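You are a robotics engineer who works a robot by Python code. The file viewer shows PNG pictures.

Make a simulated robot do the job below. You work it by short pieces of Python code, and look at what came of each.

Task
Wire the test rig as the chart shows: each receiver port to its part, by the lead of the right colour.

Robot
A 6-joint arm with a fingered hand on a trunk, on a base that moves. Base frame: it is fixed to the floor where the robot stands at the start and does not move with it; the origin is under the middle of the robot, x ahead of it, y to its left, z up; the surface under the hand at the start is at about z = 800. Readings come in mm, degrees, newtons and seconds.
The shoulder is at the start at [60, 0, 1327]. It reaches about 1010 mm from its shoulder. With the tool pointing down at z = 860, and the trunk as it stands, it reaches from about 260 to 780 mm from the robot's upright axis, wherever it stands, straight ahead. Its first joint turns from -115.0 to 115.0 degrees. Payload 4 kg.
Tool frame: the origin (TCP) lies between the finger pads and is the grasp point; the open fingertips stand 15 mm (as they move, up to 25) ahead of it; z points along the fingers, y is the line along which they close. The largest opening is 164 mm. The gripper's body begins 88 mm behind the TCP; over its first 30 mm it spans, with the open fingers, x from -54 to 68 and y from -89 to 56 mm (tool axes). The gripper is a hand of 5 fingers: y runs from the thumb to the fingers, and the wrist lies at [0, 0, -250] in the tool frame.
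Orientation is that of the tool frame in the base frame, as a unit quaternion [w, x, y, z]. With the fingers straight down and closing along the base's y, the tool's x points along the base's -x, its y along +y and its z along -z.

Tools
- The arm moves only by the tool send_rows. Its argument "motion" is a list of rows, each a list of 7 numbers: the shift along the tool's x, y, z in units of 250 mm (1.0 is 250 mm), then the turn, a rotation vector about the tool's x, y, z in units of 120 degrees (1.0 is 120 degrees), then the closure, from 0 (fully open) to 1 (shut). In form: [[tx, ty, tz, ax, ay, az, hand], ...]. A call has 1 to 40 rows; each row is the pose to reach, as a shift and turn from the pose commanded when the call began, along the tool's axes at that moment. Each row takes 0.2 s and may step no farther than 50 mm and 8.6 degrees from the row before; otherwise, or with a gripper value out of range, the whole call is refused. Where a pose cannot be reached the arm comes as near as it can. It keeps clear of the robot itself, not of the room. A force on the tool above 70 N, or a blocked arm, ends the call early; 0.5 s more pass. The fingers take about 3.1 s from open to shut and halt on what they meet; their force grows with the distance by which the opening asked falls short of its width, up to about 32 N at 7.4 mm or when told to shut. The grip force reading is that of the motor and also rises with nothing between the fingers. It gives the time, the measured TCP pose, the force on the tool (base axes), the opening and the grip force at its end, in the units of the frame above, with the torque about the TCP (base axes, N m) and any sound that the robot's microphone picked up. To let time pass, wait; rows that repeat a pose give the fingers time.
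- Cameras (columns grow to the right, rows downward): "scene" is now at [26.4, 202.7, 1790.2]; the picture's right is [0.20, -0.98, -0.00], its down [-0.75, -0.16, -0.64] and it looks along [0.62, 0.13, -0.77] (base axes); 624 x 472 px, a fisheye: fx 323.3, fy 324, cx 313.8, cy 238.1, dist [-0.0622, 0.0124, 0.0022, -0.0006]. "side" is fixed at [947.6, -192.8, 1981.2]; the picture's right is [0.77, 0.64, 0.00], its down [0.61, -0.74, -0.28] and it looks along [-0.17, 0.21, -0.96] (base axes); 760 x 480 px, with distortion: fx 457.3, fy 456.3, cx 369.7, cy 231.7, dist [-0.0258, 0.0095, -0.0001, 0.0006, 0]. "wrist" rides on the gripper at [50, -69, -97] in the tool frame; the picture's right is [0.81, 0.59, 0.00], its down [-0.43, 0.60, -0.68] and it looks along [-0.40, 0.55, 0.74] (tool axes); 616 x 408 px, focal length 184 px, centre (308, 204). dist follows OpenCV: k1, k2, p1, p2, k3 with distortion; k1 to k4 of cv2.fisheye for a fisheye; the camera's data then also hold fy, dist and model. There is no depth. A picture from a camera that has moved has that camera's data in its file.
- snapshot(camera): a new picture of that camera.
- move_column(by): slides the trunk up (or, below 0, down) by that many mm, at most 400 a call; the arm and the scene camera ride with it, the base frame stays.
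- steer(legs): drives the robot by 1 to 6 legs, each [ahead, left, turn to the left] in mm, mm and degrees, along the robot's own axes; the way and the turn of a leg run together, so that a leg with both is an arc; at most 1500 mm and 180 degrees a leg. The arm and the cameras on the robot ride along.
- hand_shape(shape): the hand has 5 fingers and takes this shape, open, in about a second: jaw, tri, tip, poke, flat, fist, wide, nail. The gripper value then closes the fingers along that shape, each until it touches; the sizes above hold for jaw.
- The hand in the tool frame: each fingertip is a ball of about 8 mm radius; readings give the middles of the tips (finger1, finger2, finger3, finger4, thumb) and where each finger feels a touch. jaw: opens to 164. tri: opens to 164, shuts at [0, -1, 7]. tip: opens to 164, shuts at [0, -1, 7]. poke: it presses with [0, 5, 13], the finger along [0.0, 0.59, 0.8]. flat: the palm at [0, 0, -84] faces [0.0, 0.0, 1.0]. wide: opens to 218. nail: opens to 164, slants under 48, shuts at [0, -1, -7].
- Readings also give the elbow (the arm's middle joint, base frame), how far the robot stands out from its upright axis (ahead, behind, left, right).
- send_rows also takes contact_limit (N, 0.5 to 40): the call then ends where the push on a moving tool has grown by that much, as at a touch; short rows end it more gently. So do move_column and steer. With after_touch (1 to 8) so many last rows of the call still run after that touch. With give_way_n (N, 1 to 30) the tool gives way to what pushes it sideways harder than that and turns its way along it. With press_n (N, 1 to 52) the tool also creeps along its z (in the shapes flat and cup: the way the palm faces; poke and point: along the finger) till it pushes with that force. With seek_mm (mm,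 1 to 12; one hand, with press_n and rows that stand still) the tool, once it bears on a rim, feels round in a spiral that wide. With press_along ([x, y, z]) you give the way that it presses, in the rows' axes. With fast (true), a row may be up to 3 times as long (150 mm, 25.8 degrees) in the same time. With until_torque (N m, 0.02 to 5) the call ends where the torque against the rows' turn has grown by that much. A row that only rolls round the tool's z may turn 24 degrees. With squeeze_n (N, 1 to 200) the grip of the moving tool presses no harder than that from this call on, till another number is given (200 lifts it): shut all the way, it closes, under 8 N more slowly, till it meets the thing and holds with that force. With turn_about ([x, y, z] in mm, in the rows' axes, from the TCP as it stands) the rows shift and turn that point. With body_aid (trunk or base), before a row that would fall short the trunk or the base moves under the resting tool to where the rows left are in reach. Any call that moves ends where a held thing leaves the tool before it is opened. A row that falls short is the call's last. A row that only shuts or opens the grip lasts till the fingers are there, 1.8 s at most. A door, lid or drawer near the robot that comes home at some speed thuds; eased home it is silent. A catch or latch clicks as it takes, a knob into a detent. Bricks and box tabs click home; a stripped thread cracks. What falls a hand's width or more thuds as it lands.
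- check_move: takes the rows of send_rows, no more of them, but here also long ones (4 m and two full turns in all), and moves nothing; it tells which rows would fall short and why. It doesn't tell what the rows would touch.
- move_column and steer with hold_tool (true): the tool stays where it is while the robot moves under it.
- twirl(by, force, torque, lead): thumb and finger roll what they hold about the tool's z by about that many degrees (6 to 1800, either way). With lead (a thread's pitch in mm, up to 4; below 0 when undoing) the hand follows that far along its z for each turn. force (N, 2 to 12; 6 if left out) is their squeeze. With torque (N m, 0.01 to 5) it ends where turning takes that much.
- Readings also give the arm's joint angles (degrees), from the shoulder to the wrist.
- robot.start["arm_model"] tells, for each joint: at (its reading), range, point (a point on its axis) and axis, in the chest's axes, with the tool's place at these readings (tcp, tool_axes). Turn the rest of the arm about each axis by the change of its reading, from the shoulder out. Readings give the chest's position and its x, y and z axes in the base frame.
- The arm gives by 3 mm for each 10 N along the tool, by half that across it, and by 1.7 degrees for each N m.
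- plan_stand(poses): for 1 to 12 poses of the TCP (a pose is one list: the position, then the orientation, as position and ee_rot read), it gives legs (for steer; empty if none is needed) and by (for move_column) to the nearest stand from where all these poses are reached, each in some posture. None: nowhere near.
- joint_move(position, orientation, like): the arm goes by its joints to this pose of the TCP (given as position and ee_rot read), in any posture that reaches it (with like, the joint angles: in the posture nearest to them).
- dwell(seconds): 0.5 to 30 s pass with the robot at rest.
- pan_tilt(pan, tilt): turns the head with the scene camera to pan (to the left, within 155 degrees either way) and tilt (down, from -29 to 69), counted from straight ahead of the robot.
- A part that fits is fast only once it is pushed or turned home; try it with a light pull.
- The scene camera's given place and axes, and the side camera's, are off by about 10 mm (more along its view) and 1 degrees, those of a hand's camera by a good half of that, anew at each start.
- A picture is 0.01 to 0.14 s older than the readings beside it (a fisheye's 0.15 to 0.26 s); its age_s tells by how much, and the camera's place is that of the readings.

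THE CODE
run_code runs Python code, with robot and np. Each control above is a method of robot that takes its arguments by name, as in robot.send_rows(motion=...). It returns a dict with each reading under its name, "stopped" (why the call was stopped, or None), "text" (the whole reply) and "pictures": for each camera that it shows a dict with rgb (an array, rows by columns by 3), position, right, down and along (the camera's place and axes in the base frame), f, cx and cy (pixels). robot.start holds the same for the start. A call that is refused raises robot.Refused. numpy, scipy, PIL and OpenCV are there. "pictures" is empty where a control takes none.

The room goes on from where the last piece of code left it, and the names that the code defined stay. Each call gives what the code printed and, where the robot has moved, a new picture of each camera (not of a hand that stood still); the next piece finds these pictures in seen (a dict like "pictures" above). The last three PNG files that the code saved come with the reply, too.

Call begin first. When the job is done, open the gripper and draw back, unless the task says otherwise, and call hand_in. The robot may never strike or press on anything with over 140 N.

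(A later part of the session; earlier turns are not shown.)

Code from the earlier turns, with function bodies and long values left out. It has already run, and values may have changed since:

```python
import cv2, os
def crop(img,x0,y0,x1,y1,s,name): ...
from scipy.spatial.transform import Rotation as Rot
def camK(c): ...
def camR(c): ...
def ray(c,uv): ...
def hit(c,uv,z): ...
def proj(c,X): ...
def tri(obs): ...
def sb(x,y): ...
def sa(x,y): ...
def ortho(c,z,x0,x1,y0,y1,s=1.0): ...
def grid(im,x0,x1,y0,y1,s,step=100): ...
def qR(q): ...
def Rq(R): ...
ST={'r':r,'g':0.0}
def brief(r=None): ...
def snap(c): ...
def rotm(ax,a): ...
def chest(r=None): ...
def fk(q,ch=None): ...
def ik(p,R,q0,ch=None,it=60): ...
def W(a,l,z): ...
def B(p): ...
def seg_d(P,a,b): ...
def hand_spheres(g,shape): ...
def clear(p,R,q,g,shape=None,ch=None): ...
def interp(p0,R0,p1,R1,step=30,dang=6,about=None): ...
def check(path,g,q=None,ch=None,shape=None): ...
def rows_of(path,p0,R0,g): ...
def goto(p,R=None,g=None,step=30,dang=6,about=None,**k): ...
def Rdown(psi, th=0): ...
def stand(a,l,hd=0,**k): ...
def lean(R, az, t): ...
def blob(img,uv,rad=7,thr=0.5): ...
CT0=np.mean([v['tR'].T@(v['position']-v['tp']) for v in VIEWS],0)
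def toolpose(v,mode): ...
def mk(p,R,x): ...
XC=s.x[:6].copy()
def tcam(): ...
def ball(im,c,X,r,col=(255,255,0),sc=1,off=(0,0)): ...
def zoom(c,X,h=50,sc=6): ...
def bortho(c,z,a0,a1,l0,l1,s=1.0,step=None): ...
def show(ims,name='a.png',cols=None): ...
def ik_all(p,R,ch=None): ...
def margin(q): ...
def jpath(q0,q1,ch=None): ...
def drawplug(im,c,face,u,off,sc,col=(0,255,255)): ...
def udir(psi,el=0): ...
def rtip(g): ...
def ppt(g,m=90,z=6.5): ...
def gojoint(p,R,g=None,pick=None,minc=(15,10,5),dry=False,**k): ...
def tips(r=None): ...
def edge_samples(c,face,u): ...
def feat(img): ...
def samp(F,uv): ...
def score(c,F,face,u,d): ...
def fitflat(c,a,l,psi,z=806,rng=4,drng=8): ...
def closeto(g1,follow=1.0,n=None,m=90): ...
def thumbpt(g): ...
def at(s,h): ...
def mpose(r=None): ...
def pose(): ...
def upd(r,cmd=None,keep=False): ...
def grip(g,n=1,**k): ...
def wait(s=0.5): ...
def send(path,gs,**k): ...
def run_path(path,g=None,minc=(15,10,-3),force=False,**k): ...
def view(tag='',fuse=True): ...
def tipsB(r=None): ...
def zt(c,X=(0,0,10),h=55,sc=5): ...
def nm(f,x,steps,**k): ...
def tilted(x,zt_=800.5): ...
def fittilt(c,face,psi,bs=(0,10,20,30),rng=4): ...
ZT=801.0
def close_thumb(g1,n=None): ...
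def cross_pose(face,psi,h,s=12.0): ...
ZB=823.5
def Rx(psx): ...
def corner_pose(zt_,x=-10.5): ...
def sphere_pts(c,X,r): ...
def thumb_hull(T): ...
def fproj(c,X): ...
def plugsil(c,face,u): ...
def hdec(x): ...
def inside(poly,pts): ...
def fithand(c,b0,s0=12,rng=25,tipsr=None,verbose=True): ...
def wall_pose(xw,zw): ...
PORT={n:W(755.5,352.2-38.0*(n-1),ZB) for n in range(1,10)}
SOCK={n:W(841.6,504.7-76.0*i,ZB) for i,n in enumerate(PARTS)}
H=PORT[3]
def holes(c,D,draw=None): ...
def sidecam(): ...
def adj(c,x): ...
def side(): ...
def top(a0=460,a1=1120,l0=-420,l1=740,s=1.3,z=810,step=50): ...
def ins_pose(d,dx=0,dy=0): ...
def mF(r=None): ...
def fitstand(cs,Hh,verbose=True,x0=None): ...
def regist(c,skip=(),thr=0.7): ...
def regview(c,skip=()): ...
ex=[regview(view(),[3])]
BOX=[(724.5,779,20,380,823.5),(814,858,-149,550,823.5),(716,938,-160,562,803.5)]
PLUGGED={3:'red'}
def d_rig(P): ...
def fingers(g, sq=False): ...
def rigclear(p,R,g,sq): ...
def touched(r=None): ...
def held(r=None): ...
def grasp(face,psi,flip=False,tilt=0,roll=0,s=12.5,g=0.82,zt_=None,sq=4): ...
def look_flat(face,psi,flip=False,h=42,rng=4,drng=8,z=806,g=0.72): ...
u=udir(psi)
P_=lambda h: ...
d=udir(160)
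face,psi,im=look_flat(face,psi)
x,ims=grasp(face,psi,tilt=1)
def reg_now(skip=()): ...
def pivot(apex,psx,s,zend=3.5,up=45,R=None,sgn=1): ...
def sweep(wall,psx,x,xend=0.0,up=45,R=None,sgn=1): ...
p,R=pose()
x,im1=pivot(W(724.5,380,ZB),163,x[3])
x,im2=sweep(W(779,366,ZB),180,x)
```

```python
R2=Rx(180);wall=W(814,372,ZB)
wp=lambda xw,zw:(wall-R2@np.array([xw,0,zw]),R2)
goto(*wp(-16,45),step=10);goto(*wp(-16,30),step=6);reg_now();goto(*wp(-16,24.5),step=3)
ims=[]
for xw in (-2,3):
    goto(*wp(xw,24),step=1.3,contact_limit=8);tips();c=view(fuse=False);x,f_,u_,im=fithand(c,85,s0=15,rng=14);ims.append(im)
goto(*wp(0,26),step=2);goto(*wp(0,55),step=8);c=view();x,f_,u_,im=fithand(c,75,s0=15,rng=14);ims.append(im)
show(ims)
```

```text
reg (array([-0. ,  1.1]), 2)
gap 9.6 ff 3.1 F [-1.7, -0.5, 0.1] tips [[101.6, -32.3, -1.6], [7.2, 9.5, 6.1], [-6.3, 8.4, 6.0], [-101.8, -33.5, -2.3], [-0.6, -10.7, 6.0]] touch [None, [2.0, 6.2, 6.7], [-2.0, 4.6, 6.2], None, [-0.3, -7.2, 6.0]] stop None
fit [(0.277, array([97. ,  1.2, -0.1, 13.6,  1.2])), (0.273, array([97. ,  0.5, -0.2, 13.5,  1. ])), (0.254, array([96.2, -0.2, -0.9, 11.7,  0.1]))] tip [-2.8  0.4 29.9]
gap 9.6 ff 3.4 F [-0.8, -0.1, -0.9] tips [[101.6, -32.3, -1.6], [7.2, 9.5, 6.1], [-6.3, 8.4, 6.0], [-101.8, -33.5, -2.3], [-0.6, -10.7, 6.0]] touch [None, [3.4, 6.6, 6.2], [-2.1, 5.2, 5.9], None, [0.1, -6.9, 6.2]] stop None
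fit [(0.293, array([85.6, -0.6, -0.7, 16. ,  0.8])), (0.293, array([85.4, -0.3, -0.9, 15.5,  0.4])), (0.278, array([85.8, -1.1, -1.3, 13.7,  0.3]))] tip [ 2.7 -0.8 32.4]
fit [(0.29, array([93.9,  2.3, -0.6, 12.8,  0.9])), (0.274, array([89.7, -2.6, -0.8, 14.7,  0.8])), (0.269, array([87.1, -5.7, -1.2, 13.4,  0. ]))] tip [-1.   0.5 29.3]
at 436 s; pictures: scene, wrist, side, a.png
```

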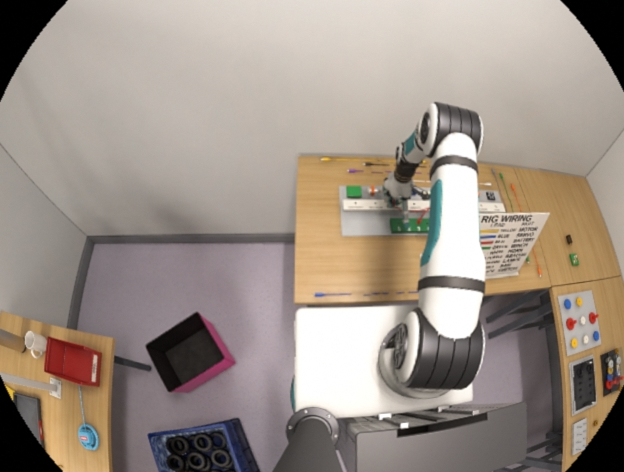

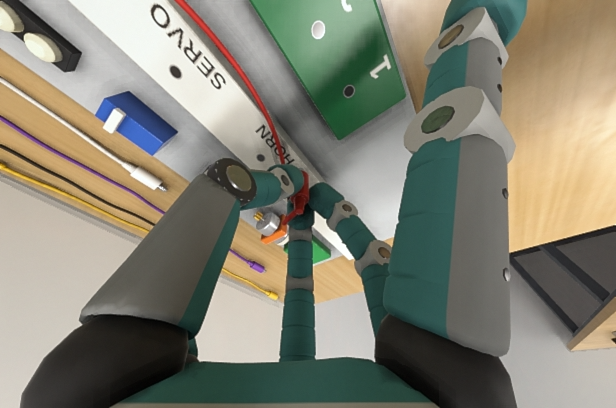

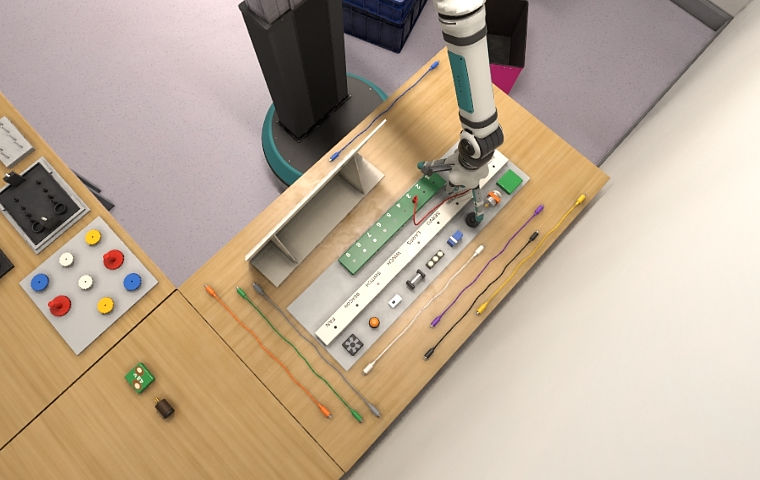

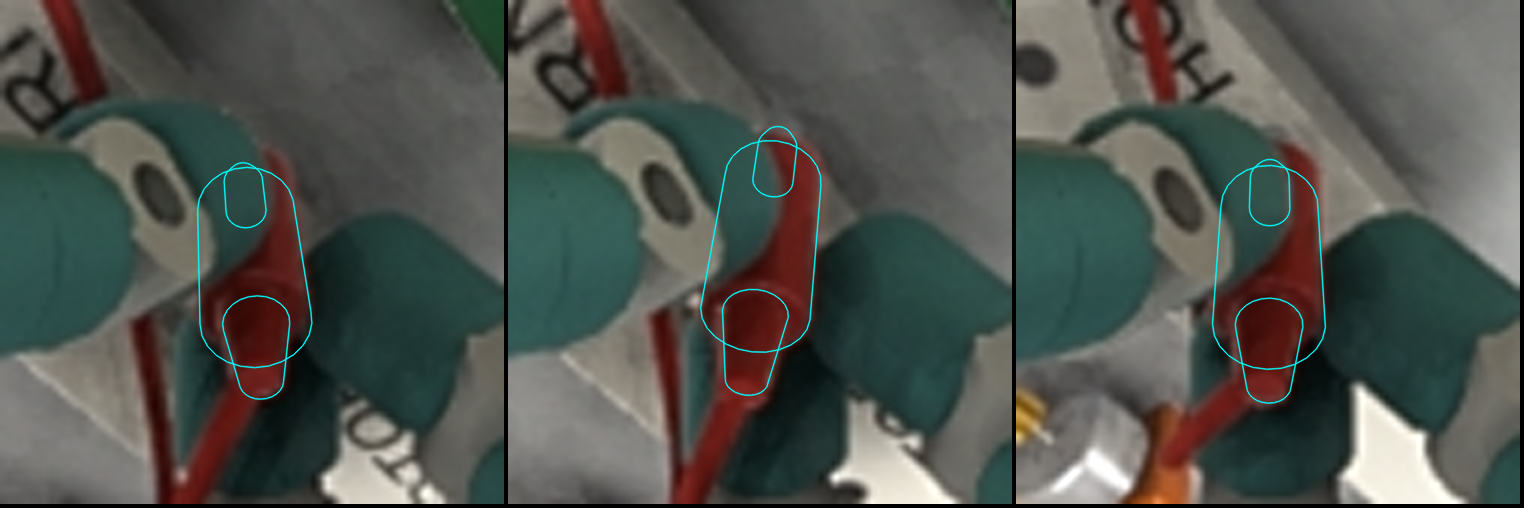

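```python
REF={}
def chroma(img):
    f=img.astype(np.float32)+6;s=f.sum(-1,keepdims=True);return f/s,np.log(s[...,0]/3)
def learn(col,c,face,uu):
    m=np.zeros(c['rgb'].shape[:2],np.uint8);cv2.fillConvexPoly(m,np.round(plugsil(c,face,uu)[0]).astype(np.int32),1);m=cv2.erode(m,np.ones((5,5)))>0
    ch,L=chroma(c['rgb']);REF[col]=(np.median(ch[m],0),np.median(L[m]));print('colour',col,np.round(REF[col][0]*100),round(float(np.exp(REF[col][1]))))
def odds(img,col):
    ch,L=chroma(img);rc,rl=REF[col];d=np.linalg.norm(ch-rc,axis=-1)
    thr={'red':0.19,'blue':0.13,'purple':0.13,'orange':0.15,'yellow':0.105,'green':0.085,'white':0.055,'grey':0.05,'black':0.06}[col]
    o=(thr-d)/(0.45*thr)
    if col=='black': o=np.minimum(o,(rl+0.65-L)/0.25)
    if col=='white': o=np.minimum(o,(L-(rl-0.9))/0.25)
    if col=='grey': o=np.minimum(o,(0.7-np.abs(L-rl))/0.25)
    return np.clip(o,-1,1)
def fithand(c,b0,s0=12,rng=25,tipsr=None,verbose=True,col=None):
    col=col or ST['col'];ct=tcam();SC=4;h=44
    big,off=zoom(ct|{'rgb':c['rgb']},np.array([0,0,10.]),h,SC);O=odds(big,col)
    T=np.array(tipsr if tipsr is not None else ST['r']['fingertips'])[[1,2,4]]
    P8=lambda s_:np.round(((s_-off+0.5)*SC-0.5)*8).astype(np.int32)
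    occ=np.zeros(O.shape,np.uint8);cv2.fillConvexPoly(occ,P8(thumb_hull(T[2])),1,cv2.LINE_8,3);occ=cv2.dilate(occ,np.ones((9,9)))>0
    O=np.where(occ,np.maximum(O,0),O).astype(np.float32);O[occ&(O<0.5)]=0
    tipf=np.clip(np.log(big.astype(np.float32).sum(-1)+20),0,9)
    def cost(x):
        face,uu=hdec(x);S=plugsil(ct,face,uu);m=np.zeros(O.shape,np.uint8)
        cv2.fillConvexPoly(m,P8(S[0]),255,cv2.LINE_AA,3);cv2.fillConvexPoly(m,P8(S[2]),255,cv2.LINE_AA,3)
        mm=m.astype(np.float32)/255
        D=T-face;dist=np.linalg.norm(D-np.outer(D@uu,uu),axis=1)
        return -(mm*O).sum()/SC**2+2.0*((dist-12.2)**2).sum()+0.12*x[1]**2
    G=[(b,0,n,s,0.5) for b in np.arange(b0-rng,b0+rng+1,7) for n in (-2,0,2,4) for s in np.arange(s0-6,s0+6.1,2)]
    G.sort(key=cost);out=[]
    for x in G[:3]:
        x,fv=nm(cost,np.array(x,float),[4,3,1,1,0.7]);x,fv=nm(cost,x,[3,3,.7,.7,.5]);out.append((fv,x))
    out.sort(key=lambda t:t[0]);x=out[0][1];face,uu=hdec(x)
    if verbose: print('fit',[(round(-float(a)),b) for a,b in out],'tip',face+10*uu,'centre',face-x[3]*uu)
    im,off2=zoom(ct|{'rgb':c['rgb']},np.array([0,0,10.]),42,6);im=np.clip(255*(im/255.)**0.75,0,255).astype(np.uint8);drawplug(im,ct,face,uu,off2,6)
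    ST['odds']=np.dstack([((O+1)*127).astype(np.uint8)]*3)
    return x,face,uu,im
ST['col']='red';learn('red',ex[1],H+[0,0,1],np.array([0,0,-1.]))
x,f_,u_,im=fithand(c,85,s0=16,rng=14);show([im,ST['odds']])
```

```text
colour red [62. 21. 17.] 70
fit [(300, array([90.1, -3.4, -0.4, 15.3,  1.1])), (300, array([89.7, -3.8, -0.4, 15.4,  1. ])), (299, array([89.7, -3.6, -0.1, 16. ,  1.4]))] tip [ 0.4 -1.7 31.8] centre [ 0.4 -0.2  6.5]
at 436 s; pictures: a.png
```

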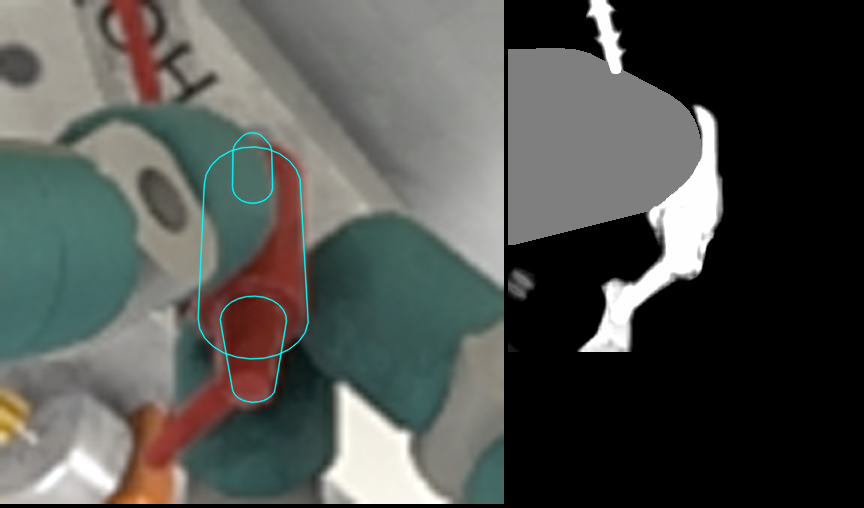

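```python
def hover(key,psx,x,R=None,off=(20,0),b0=None):
    R3=Rx(psx) if R is None else R;H=(PORT|SOCK)[key]
    goto(H+[0,0,62]-R3@np.array([off[0],off[1],0]),R3,step=15,dang=5)
    goto(H-R3@np.array([off[0],off[1],6.5+x[3]+10+9]),R3,step=7);c=reg_now()
    hs=holes(c,{key:H});Hm=hs[key][0] if key in hs and hs[key][1]>0.55 else H
    print('hole',key,B(Hm-H)[:2],round(hs[key][1],2) if key in hs else None)
    x,f_,u_,im=fithand(c,x[0] if b0 is None else b0,s0=x[3],rng=14)
    return Hm,R3,x,im
def feed(Hm,R3,x):
    f_,u_=hdec(x);hc=f_+7.5*u_;cen=f_-x[3]*u_
    tp=lambda d:(Hm-[0,0,d-2.5]-R3@hc,R3)   # d: depth of the pin's lowest point
    goto(*tp(-6),step=5);goto(*tp(-1.5),step=2);wait();c=view(fuse=False);im,off=zoom(c,c['p']+c['R']@np.array([0,0,14.]),36,6)
    im=np.clip(255*(im/255.)**0.7,0,255).astype(np.uint8);ims=[im]
    r=goto(*tp(3.5),step=0.8,contact_limit=3.5);wait();F=mF();print('fed',F,r['stopped'],'z',ST['r']['position'][2]-ZB,'want',tp(3.5)[0][2]-ZB)
    c=view(fuse=False);im,off=zoom(c,c['p']+c['R']@np.array([0,0,14.]),36,6);ims.append(np.clip(255*(im/255.)**0.7,0,255).astype(np.uint8))
    return F,ims
goto(W(820,400,900),Rx(160),step=12)
Hm,R3,x,im=hover('BATTERY',90,x)
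F,ims=feed(Hm,R3,x);show([im]+ims)
```

```text
reg (array([0.3, 0.4]), 1)
hole BATTERY [0. 0.] 1.57
fit [(310, array([88.5, -2.3, -0.1, 16.4,  1.2])), (310, array([88.8, -2.5, -0.2, 16.3,  1. ])), (310, array([88.5, -2.4, -0.1, 16.3,  1.1]))] tip [ 0.7 -1.2 32.9] centre [ 0.1 -0.1  6.5]
fed [ 0.2 -0.3  0.2] None z 31.100000000000023 want 29.40934799432182
at 447 s; pictures: scene, wrist, side, a.png
```

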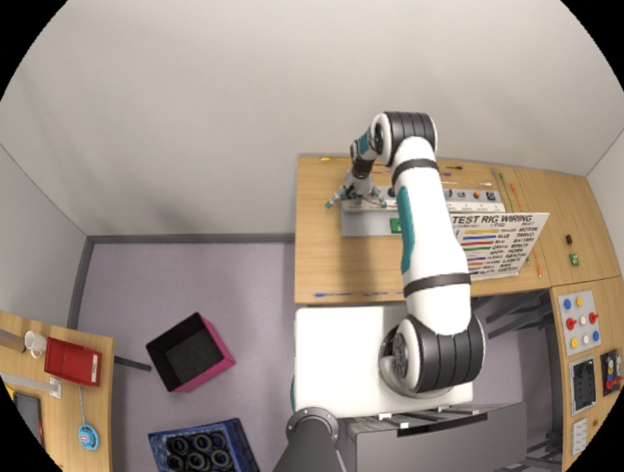

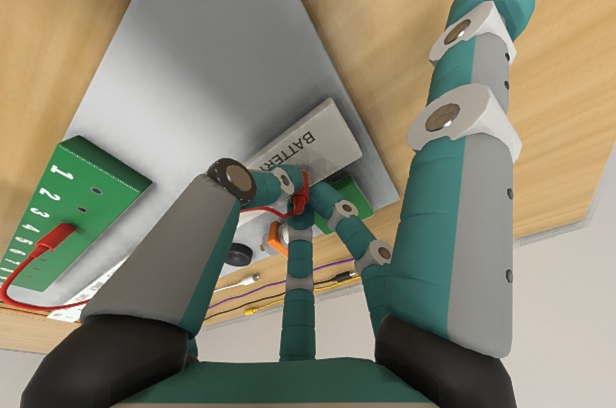

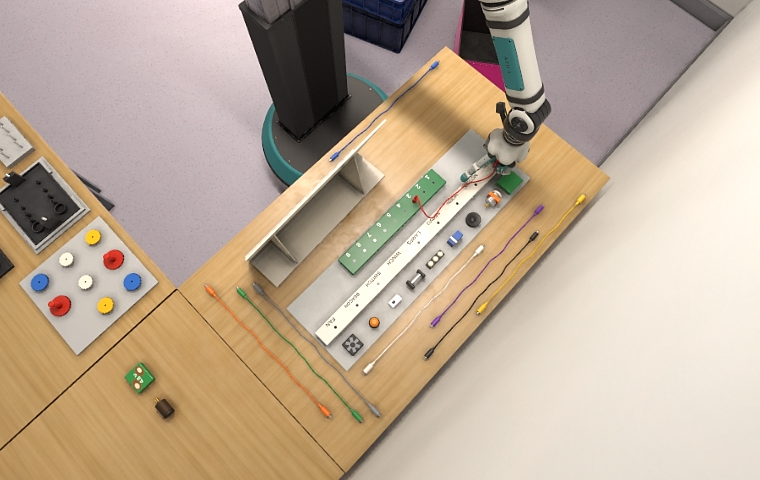

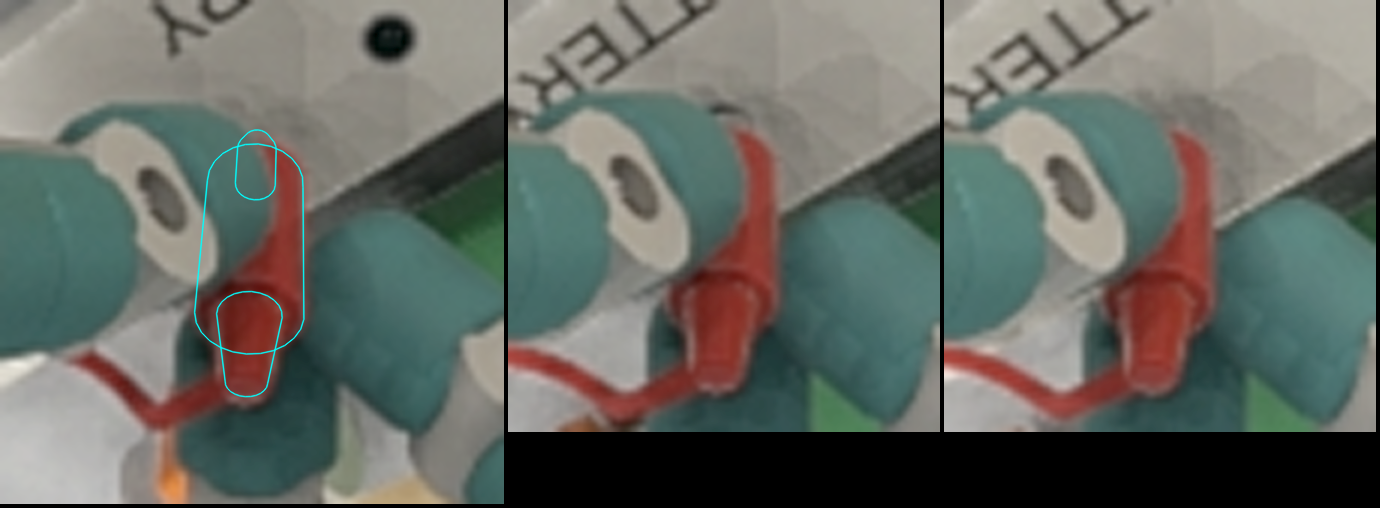

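```python
def seat(Hm,R3,x,sq=14,fmax=19,d0=4.5):
    f_,u_=hdec(x);cen=f_-x[3]*u_;L=x[3]+10
    sp=lambda d:(Hm+[0,0,L-d]-R3@cen,R3)
    path=interp(*pose(),*sp(d0),step=0.8);r=send(path,1.0,contact_limit=6);wait();print('upright',mF(),r['stopped'])
    grip(1.0,2,squeeze_n=sq);log=[];d=d0
    while d<24:
        d+=1.5 if mF()[2]<8 else 1.2
        r=send(interp(*pose(),*sp(d),step=0.8),1.0);snd=[l for l in r['text'].split('\n') if 'sound' in l or 'click' in l];wait();F=mF()
        dep=L-((mpose()[0]+R3@cen)[2]-Hm[2]);log.append((d,dep,F[2]));print(f'  d {d:.1f} depth {dep:.1f} F {F} gap {ST["r"]["finger_gap"]}',snd or '',r['stopped'] or '')
        if F[2]>fmax or r['stopped']: break
    # ease off to no load, then a light pull
    dd=d
    for i in range(6):
        F=mF()[2]
        if F<1.0: break
        dd-=max(0.8,F*0.42);send(interp(*pose(),*sp(dd),step=1.5),1.0);wait()
    dep0=L-((mpose()[0]+R3@cen)[2]-Hm[2]);F0=mF()
    send(interp(*pose(),*sp(dd-1.6),step=1),1.0);wait();Fp=mF()[2]
    send(interp(*pose(),*sp(dd+2.5),step=1),1.0);send(interp(*pose(),*sp(dd+0.3),step=1),1.0);wait()
    print(f'unloaded depth {dep0:.1f} F {F0}; pull {Fp:.1f} N; end {mF()}')
    return dep0,Fp
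seat(Hm,R3,x);show([zt(view(fuse=False),h=42,sc=6)])
```

```text
upright [ 0.2 -1.   1.3] None
  d 6.0 depth 5.2 F [ 0.6 -0.4  1.8] gap 8.4  
  d 7.5 depth 5.2 F [-0.1 -1.4  3.4] gap 8.5  
  d 9.0 depth 6.3 F [ 0.4 -0.7  4.4] gap 8.5  
  d 10.5 depth 6.8 F [-0.5 -1.   6.7] gap 8.5  
  d 12.0 depth 6.9 F [-0.9 -0.8  8.1] gap 8.5  
  d 13.2 depth 9.7 F [-1.6 -1.9  9.9] gap 8.5  
  d 14.4 depth 10.8 F [-1.3 -1.4  8.2] gap 8.3  
  d 15.6 depth 12.1 F [-0.2 -0.4  7.1] gap 8.1  
  d 17.1 depth 13.3 F [-1.3 -1.7  9.9] gap 8.5  
  d 18.3 depth 13.6 F [-1.9 -2.1 12.2] gap 8.5  
  d 19.5 depth 12.6 F [-3.3 -2.6 14.4] gap 8.6  
  d 20.7 depth 12.7 F [-2.1 -3.3 14.9] gap 8.6  
  d 21.9 depth 12.9 F [-2.2 -2.6 16.5] gap 8.5  
  d 23.1 depth 13.1 F [-2.7 -2.8 18.8] gap 8.6  
  d 24.3 depth 13.2 F [-3.  -2.9 20.3] gap 8.6  
unloaded depth 11.8 F [ 1.8 -2.5  0.6]; pull -2.9 N; end [ 0.6 -2.5  1.2]
at 473 s; pictures: scene, wrist, side, a.png
```

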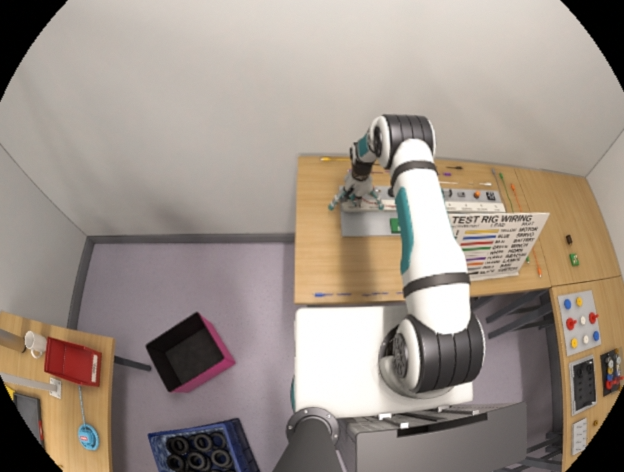

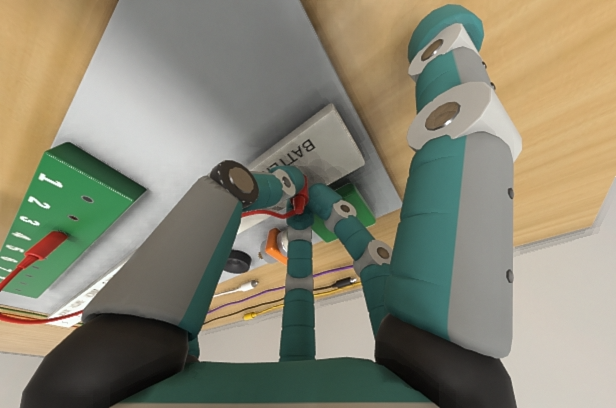

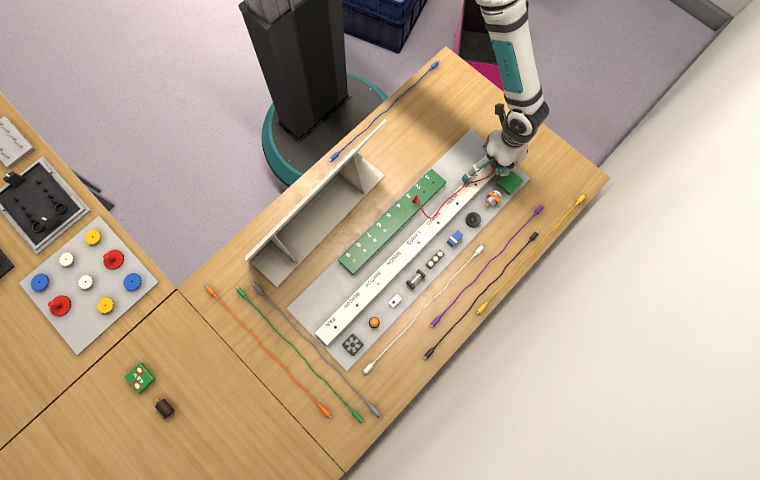

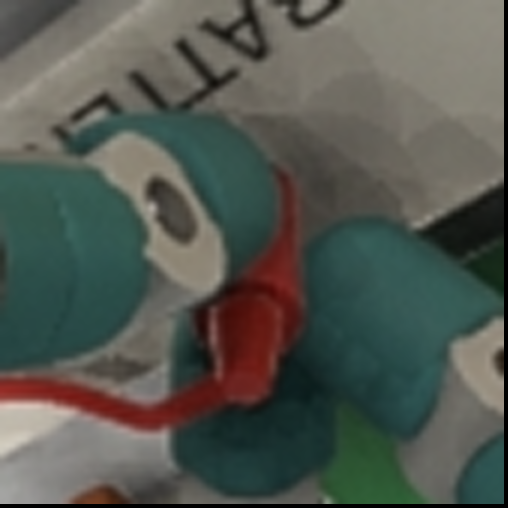

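```python
def release(up=90,g=0.62):
    grip(g,4,squeeze_n=200);upd(ST['r']);p,R=pose();r=goto(p+[0,0,18],R,step=6);wait();c=regview(view(),list(PLUGGED))
    r=goto(p+[0,0,up],R,step=10,contact_limit=4)
    return c
PLUGGED['BATTERY']='red'
c1=release(110)
goto(W(760,560,1000),Rx(90))
upd(robot.hand_shape(shape='jaw'));grip(0.6,3)
def Rcam(az,th):
    # fingers point toward bench heading az, leaned th from the vertical, camera on the low side
    return Rdown(az,th)@rotm([0,0,1],144)
def camat(X,R): return X-R@(CT0+XC[:3])
Rv=Rcam(-55,62);print(B(Rv@np.array([51,-60,0.])))
pv=camat(W(755,625,868),Rv);print(B(pv));gojoint(pv,Rv,dry=True)
print(rigclear(pv,Rv,0.6,False))
im,off=zoom(c1,SOCK['BATTERY']+[0,0,12],36,7);show([im])
```

```text
[-16.2  33.6 -69.3]
[818.8 524.4 894. ]
301 [-26.4  79.9   0.   82.3 -88.7  60.9 123.9] [217.2 234.4  44.5]
317 [-26.4  80.    0.   82.3  91.3 -60.8 -56.1] [267.7 157.4  44.5]
[34.4  4.4]
at 485 s; pictures: scene, wrist, side, a.png
```

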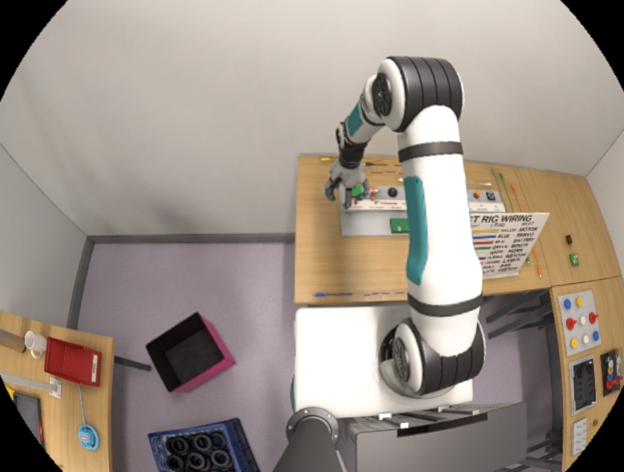

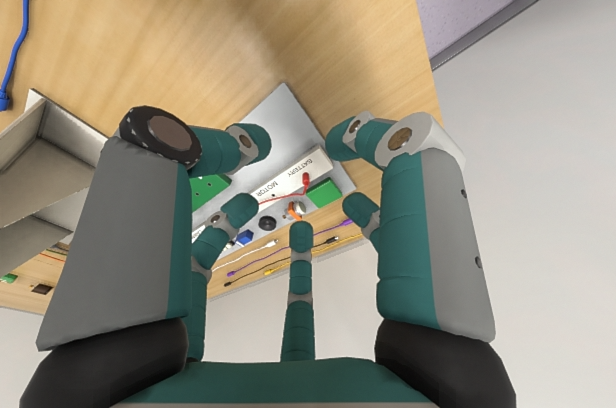

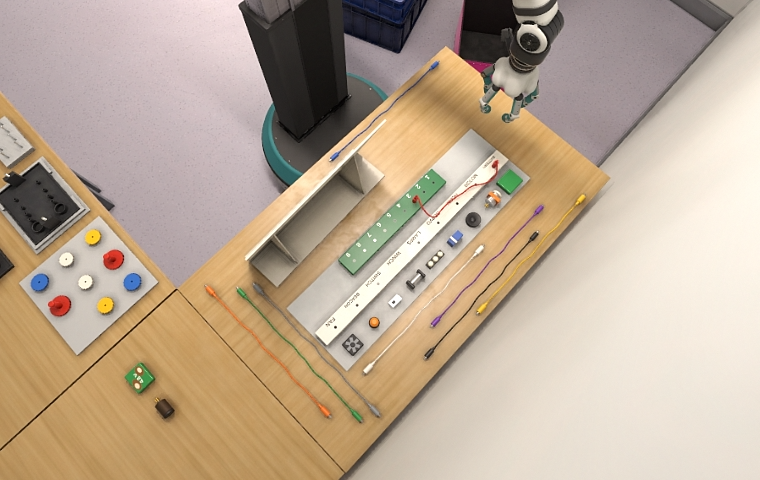

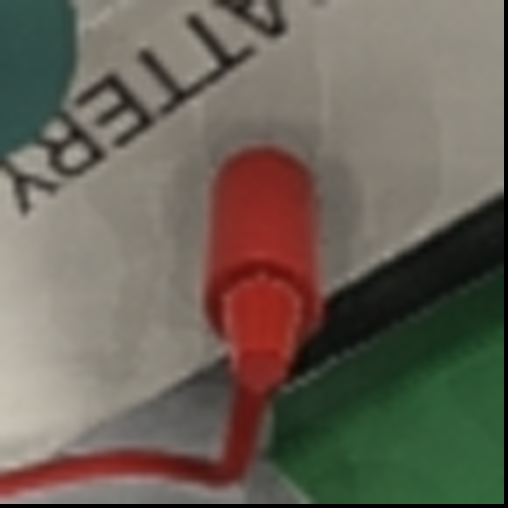

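```python
grip(0.85,3)
Rv=Rcam(-62,68);pv=camat(W(765,650,852),Rv);print(B(pv))
gojoint(pv+[0,0,90],Rv);goto(pv,Rv,step=12,contact_limit=4);wait();c=view();brief()
ims=[]
for k in ('BATTERY',3):
    X=(PORT|SOCK)[k];im,off=zoom(c,X+[0,0,14],36 if k!=3 else 18,8 if k!=3 else 16);im=im[::-1,::-1].copy();ims.append(im)
show(ims)
```

```text
[814.5 545.3 890.3]
t 495.9 p [857.8, 472.9, 890.6] F [-0.1, -0.9, 0.6] T [0.02, -0.02, 0.05] gap 24.3 ff 0.0 q [-30.0, 86.4, 0.0, 71.2, -79.2, 70.5, 120.6] stop None
   > mean force: [0.3, -0.33, 0.15]
at 496 s; pictures: scene, wrist, side, a.png
```

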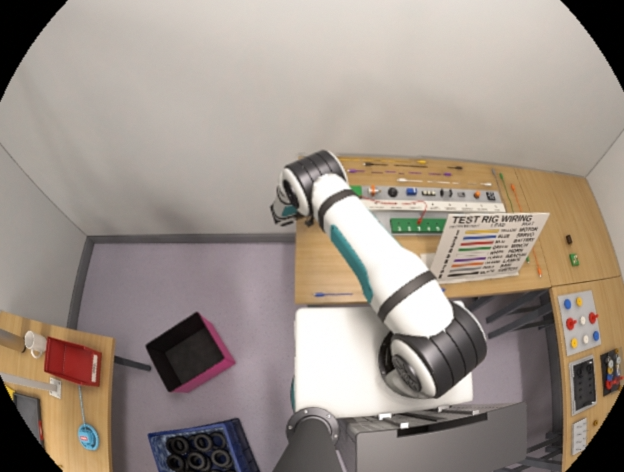

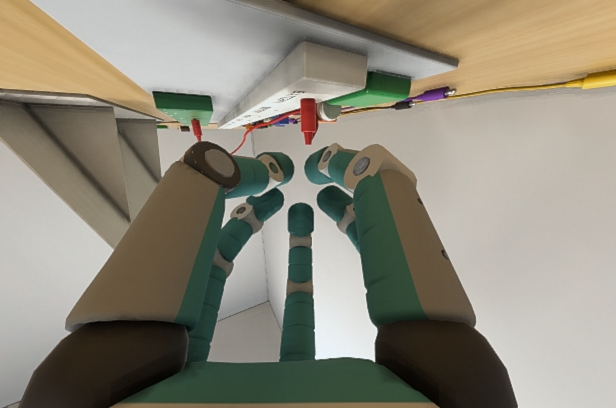

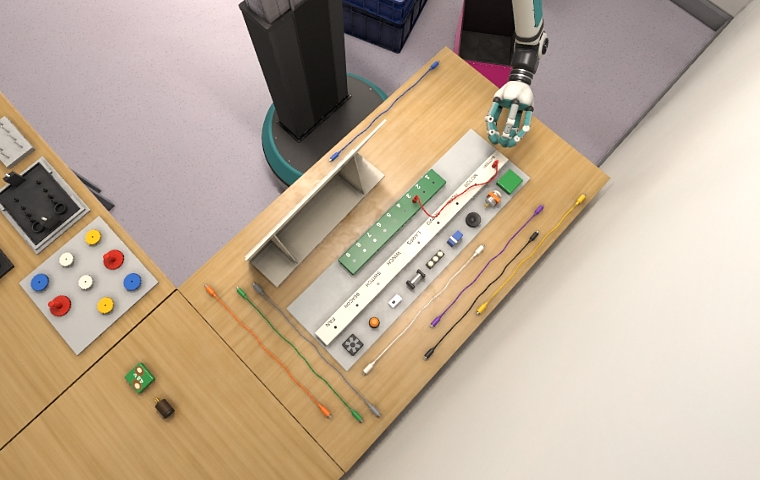

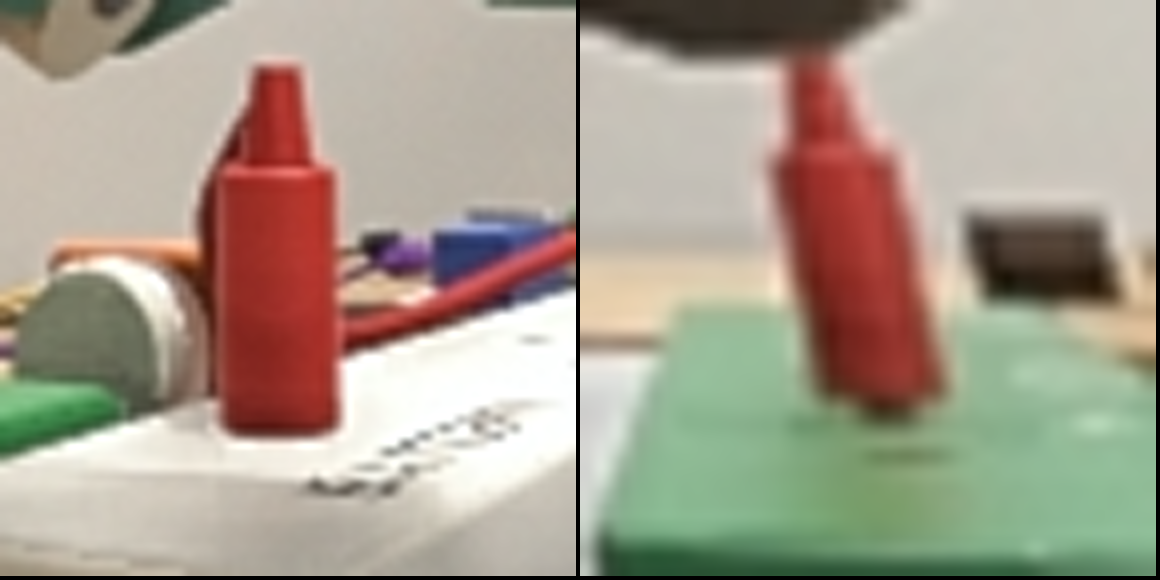

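```python
p,R=pose();goto(p+[0,0,100],R,step=20)
gojoint(W(720,480,1000),Rx(150))
upd(robot.hand_shape(shape='tip'));grip(0.68,3)
def repress(key,psx,R=None,hh=16.5):
    H=(PORT|SOCK)[key];R3=Rx(psx) if R is None else R
    goto(H+[0,0,130],R3,step=20,g=0.68);goto(H+[0,0,70],R3,step=12);reg_now()
    GT=np.array([0,0,6.3]);G=H+[0,0,hh]-R3@GT;print('rig clear',rigclear(G,R3,0.72,False))
    goto(G+[0,0,20],R3,step=8,g=0.72);goto(G,R3,step=4,contact_limit=4);wait();im=zt(view(fuse=False),h=42,sc=5)
    grip(1.0,3,squeeze_n=5);grip(1.0,2,squeeze_n=14);wait();tips();d=0;z0=mpose()[0][2]
    while d<18:
        d+=1.5;r=send(interp(*pose(),G-[0,0,d],R3,step=0.8),1.0);wait();F=mF();print(f'  d {d:.1f} sank {z0-mpose()[0][2]:.1f} F {F}',r['stopped'] or '')
        if F[2]>19 or r['stopped']: break
    for i in range(6):
        F=mF()[2]
        if F<1.5: break
        d-=max(0.8,F*0.42);send(interp(*pose(),G-[0,0,d],R3,step=1.5),1.0);wait()
    print('unloaded sank',round(z0-mpose()[0][2],1),mF())
    return im
im=repress(3,150);c1=release(120)
im2,off=zoom(c1,PORT[3]+[0,0,12],36,6);drawplug(im2,c1,PORT[3],np.array([0,0,-1.]),off,6);show([im,im2])
```

```text
reg (array([0.8, 0.6]), 5)
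rig clear [ 7.3 23.8]
gap 7.8 ff 12.8 F [1.0, 1.6, 0.5] tips [[99.3, -32.0, 0.0], [7.9, 11.3, 7.4], [-6.8, 9.7, 6.1], [-89.4, -28.6, 5.0], [0.2, -9.7, 6.2]] touch [None, [4.9, 5.9, 6.8], [-2.9, 4.4, 7.0], None, [1.6, -5.4, 6.1]] stop None
  d 1.5 sank -0.3 F [0.  0.2 3. ] 
  d 3.0 sank -0.1 F [-0.2  0.4  4.6] 
  d 4.5 sank 0.1 F [-0.1  0.2  6.4] 
  d 6.0 sank 1.4 F [0.4 0.7 6.9] 
  d 7.5 sank 2.1 F [-0.3  1.4 10.6] 
  d 9.0 sank 2.2 F [-1.6  1.3 11.6] 
  d 10.5 sank 4.0 F [-3.1  1.2 16. ] 
  d 12.0 sank 4.4 F [-2.9  1.9 16. ] 
  d 13.5 sank 4.4 F [-1.7  1.6 18.7] 
  d 15.0 sank 6.2 F [-1.9  3.3 22.4] 
unloaded sank 3.3 [2.6 0.3 0.5]
at 543 s; pictures: scene, wrist, side, a.png
```

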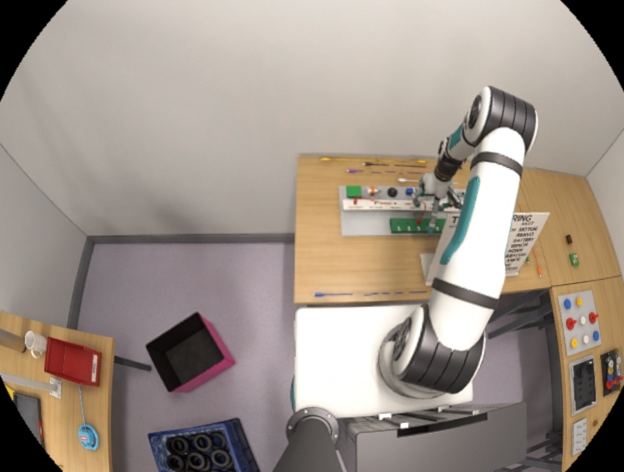

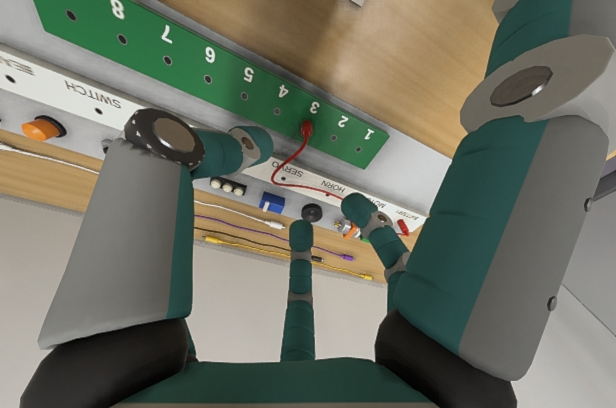

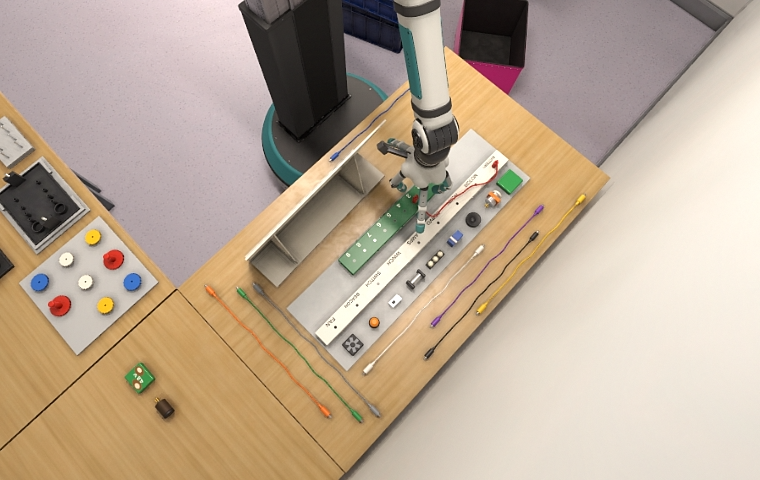

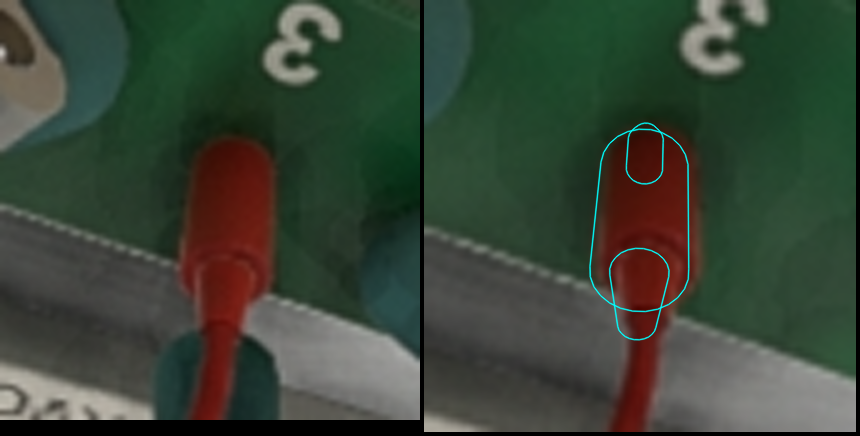

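```python
def psx_of(R): v=B(R[:,0]);return np.degrees(np.arctan2(v[1],v[0]))
def arm_az(p):
    cp,cR=chest();v=B(p-(cp+cR@[58.6,0,0]));return np.degrees(np.arctan2(v[1],v[0]))
def vpath(p0,R0,p1,R1,step=20,dang=5):
    a0,a1=psx_of(R0),psx_of(R1);z0,z1=arm_az(p0),arm_az(p1)
    s0=z0+(a0+90-z0)%360-90;s1=z1+(a1+90-z1)%360-90
    t0=Rot.from_matrix(R0@Rx(a0).T).as_rotvec();t1=Rot.from_matrix(R1@Rx(a1).T).as_rotvec()
    n=int(max(1,np.ceil(np.linalg.norm(p1-p0)/step),np.ceil((abs(s1-s0)+np.degrees(np.linalg.norm(t1-t0)))/dang)))
    return [(p0+(p1-p0)*i/n,Rot.from_rotvec(t0+(t1-t0)*i/n).as_matrix()@Rx(s0+(s1-s0)*i/n)) for i in range(1,n+1)]
def goto(p,R=None,g=None,step=30,dang=6,about=None,**k):
    p0,R0=pose();R=R0 if R is None else R;p=np.array(p,float)
    big=np.degrees(Rot.from_matrix(R0.T@R).magnitude())>25 and R0[2,2]<-0.85 and R[2,2]<-0.85
    r=run_path(vpath(p0,R0,p,R,step,dang) if big else interp(p0,R0,p,R,step,dang,about),g,**k)
    if r['stopped']: print('STOPPED',r['stopped'][:70])
    return r
def trunk(z,hold=False):
    by=float(z-ST['r']['chest position'][2]);lo,hi=ST['r']['trunk travel left (down, up)'];by=float(np.clip(by,lo+2,hi-2))
    if abs(by)>8:
        r=upd(robot.move_column(by=by,**({'hold_tool':True} if hold else {})))
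        if r['stopped']: print('STOPPED',r['stopped'])
def findplug(c,col,a,l,psi,z=806,rng=14,drng=24):
    O=odds(c['rgb'],col) if col in REF else None
    return fitflat(c,a,l,psi,z=z,rng=rng,drng=drng)
goto(W(760,420,1030),Rx(110))
stand(300,400)
show([top()])
goto(W(980,480,950),Rx(90));brief()
face,psi,im=look_flat(W(1008,513,806),90,rng=10);show([im],'b.png')
```

```text
stand [297.7 403.4] 0.09999999999999964 None
t 548.1 p [1020.1, 394.5, 948.8] F [-0.3, 0.4, -0.3] T [0.0, 0.01, 0.01] gap 63.0 ff 0.1 q [-7.1, 63.8, 0.0, 75.4, -0.3, 40.7, 7.3] stop None
   > joints allow a turn about the tool's z of: [160.0, -180.0]
plug [1010.5  514.3  806. ] 89.3 0.28
at 551 s; pictures: scene, wrist, side, a.png, b.png
```

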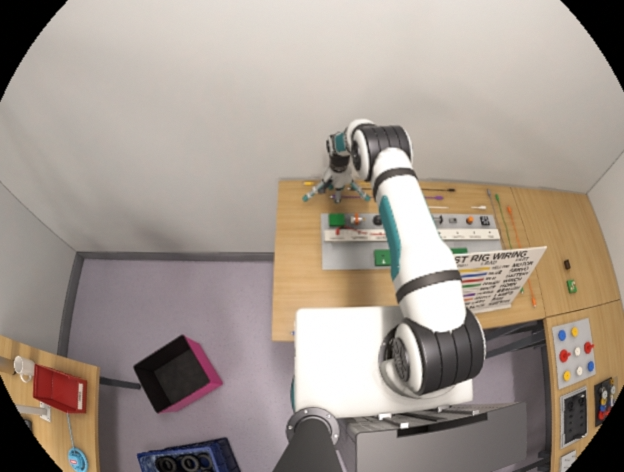

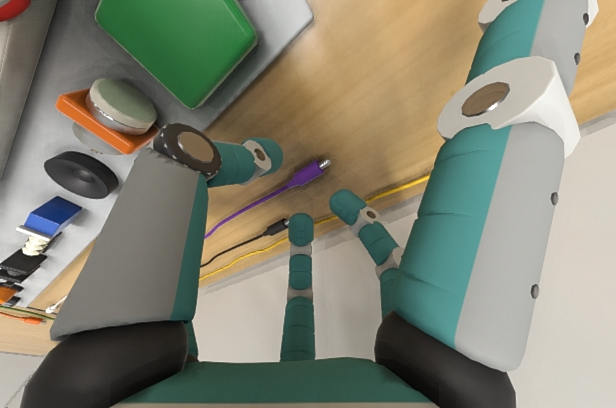

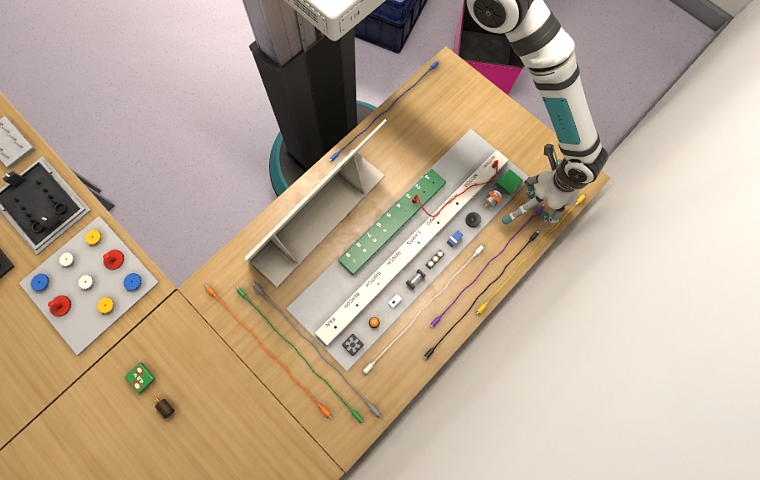

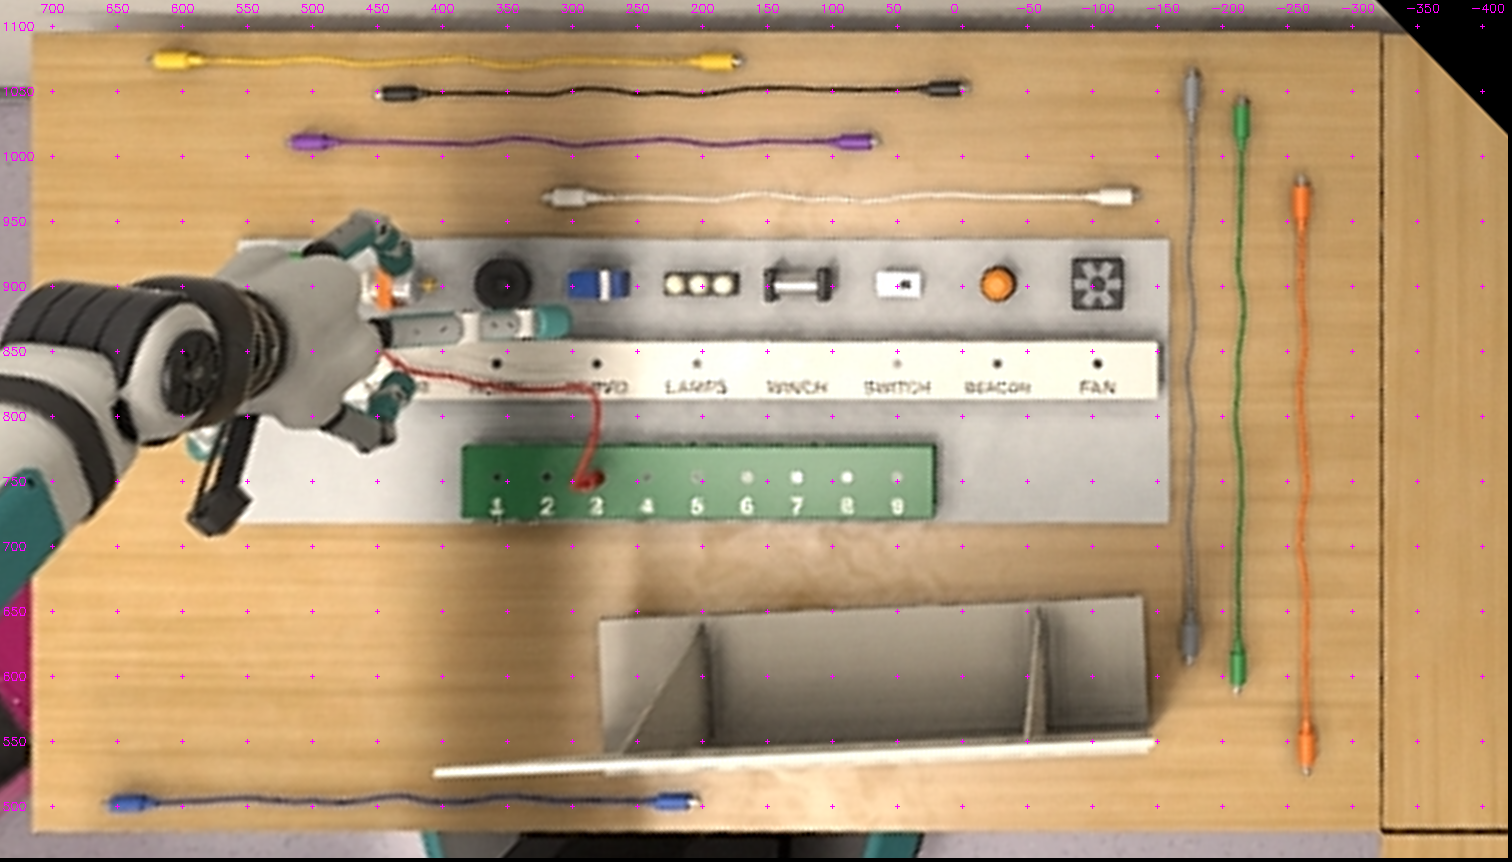

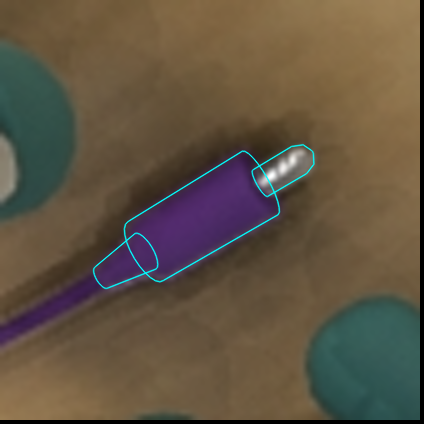

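```python
_hs=hand_spheres
def hand_spheres(g,shape): return np.vstack([_hs(g,shape),[[55,-76,-122,18],[38,-52,-150,15]]])
_lf=look_flat
def look_flat(face,psi,**k):
    face,psi,im=_lf(face,psi,**k);ST['flat']=(face,psi);return face,psi,im
ST['col']='purple';learn('purple',view(fuse=False),face,udir(psi))
x,ims=grasp(face,psi);show(ims)
if held():
    goto(W(1000,470,880),step=12);goto(W(985,380,1080),step=18);tips()
    trunk(1455);p,R=pose();print(B(p));goto(W(985,380,1255),step=15);wait(1.0);tips()
```

```text
colour purple [35. 20. 45.] 81
STOPPED stopped in row 8: the force on the tool changed by as much as was aske
tips down at [810.5 810.1 809.8]
gap 11.3 ff 4.4 F [-0.7, -0.3, 1.8] tips [[109.5, -35.9, -7.6], [7.3, 9.5, 5.3], [-7.0, 10.5, 6.3], [-109.9, -36.0, -7.7], [-0.4, -13.2, 6.1]] touch [None, [5.4, 5.1, 8.0], [-6.7, 4.8, 8.8], None, [-0.2, -8.9, 10.0]] stop None
gap 9.6 ff 4.3 F [-1.0, -1.1, -0.1] tips [[97.7, -32.2, 0.8], [6.9, 10.1, 6.4], [-8.7, 10.0, 6.0], [-97.7, -31.6, 1.1], [-0.1, -12.6, 6.9]] touch [None, [6.0, 5.2, 9.3], [-6.0, 4.7, 7.7], None, [0.2, -7.9, 8.2]] stop None
fit [(464, array([ 2.5,  0.9,  4.6, 14.3,  0. ])), (464, array([ 4.5,  1.9,  4.8, 14.5,  0.1])), (463, array([ 6.9,  3.6,  5. , 14.7,  0.2]))] tip [24.1 -0.9 12.2] centre [-0.2 -1.3 11.1]
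gap 8.9 ff 4.1 F [0.0, -0.7, 0.0] tips [[97.7, -32.2, 0.8], [6.9, 10.1, 6.4], [-7.7, 10.1, 6.8], [-96.8, -32.1, 0.7], [-0.1, -12.6, 6.9]] touch [None, [6.6, 4.6, 9.5], [-6.8, 4.8, 9.3], None, [-0.8, -8.1, 8.4]] stop None
[ 985.8  379.3 1173.8]
gap 10.3 ff 3.7 F [-0.1, 0.7, -0.5] tips [[97.7, -32.2, 0.8], [8.3, 9.9, 6.6], [-7.1, 10.7, 7.6], [-96.8, -32.1, 0.7], [-0.1, -13.0, 6.4]] touch [None, [7.3, 5.1, 7.2], [-6.0, 5.2, 8.7], None, [-0.3, -8.1, 8.3]] stop None
at 568 s; pictures: scene, wrist, side, a.png
```

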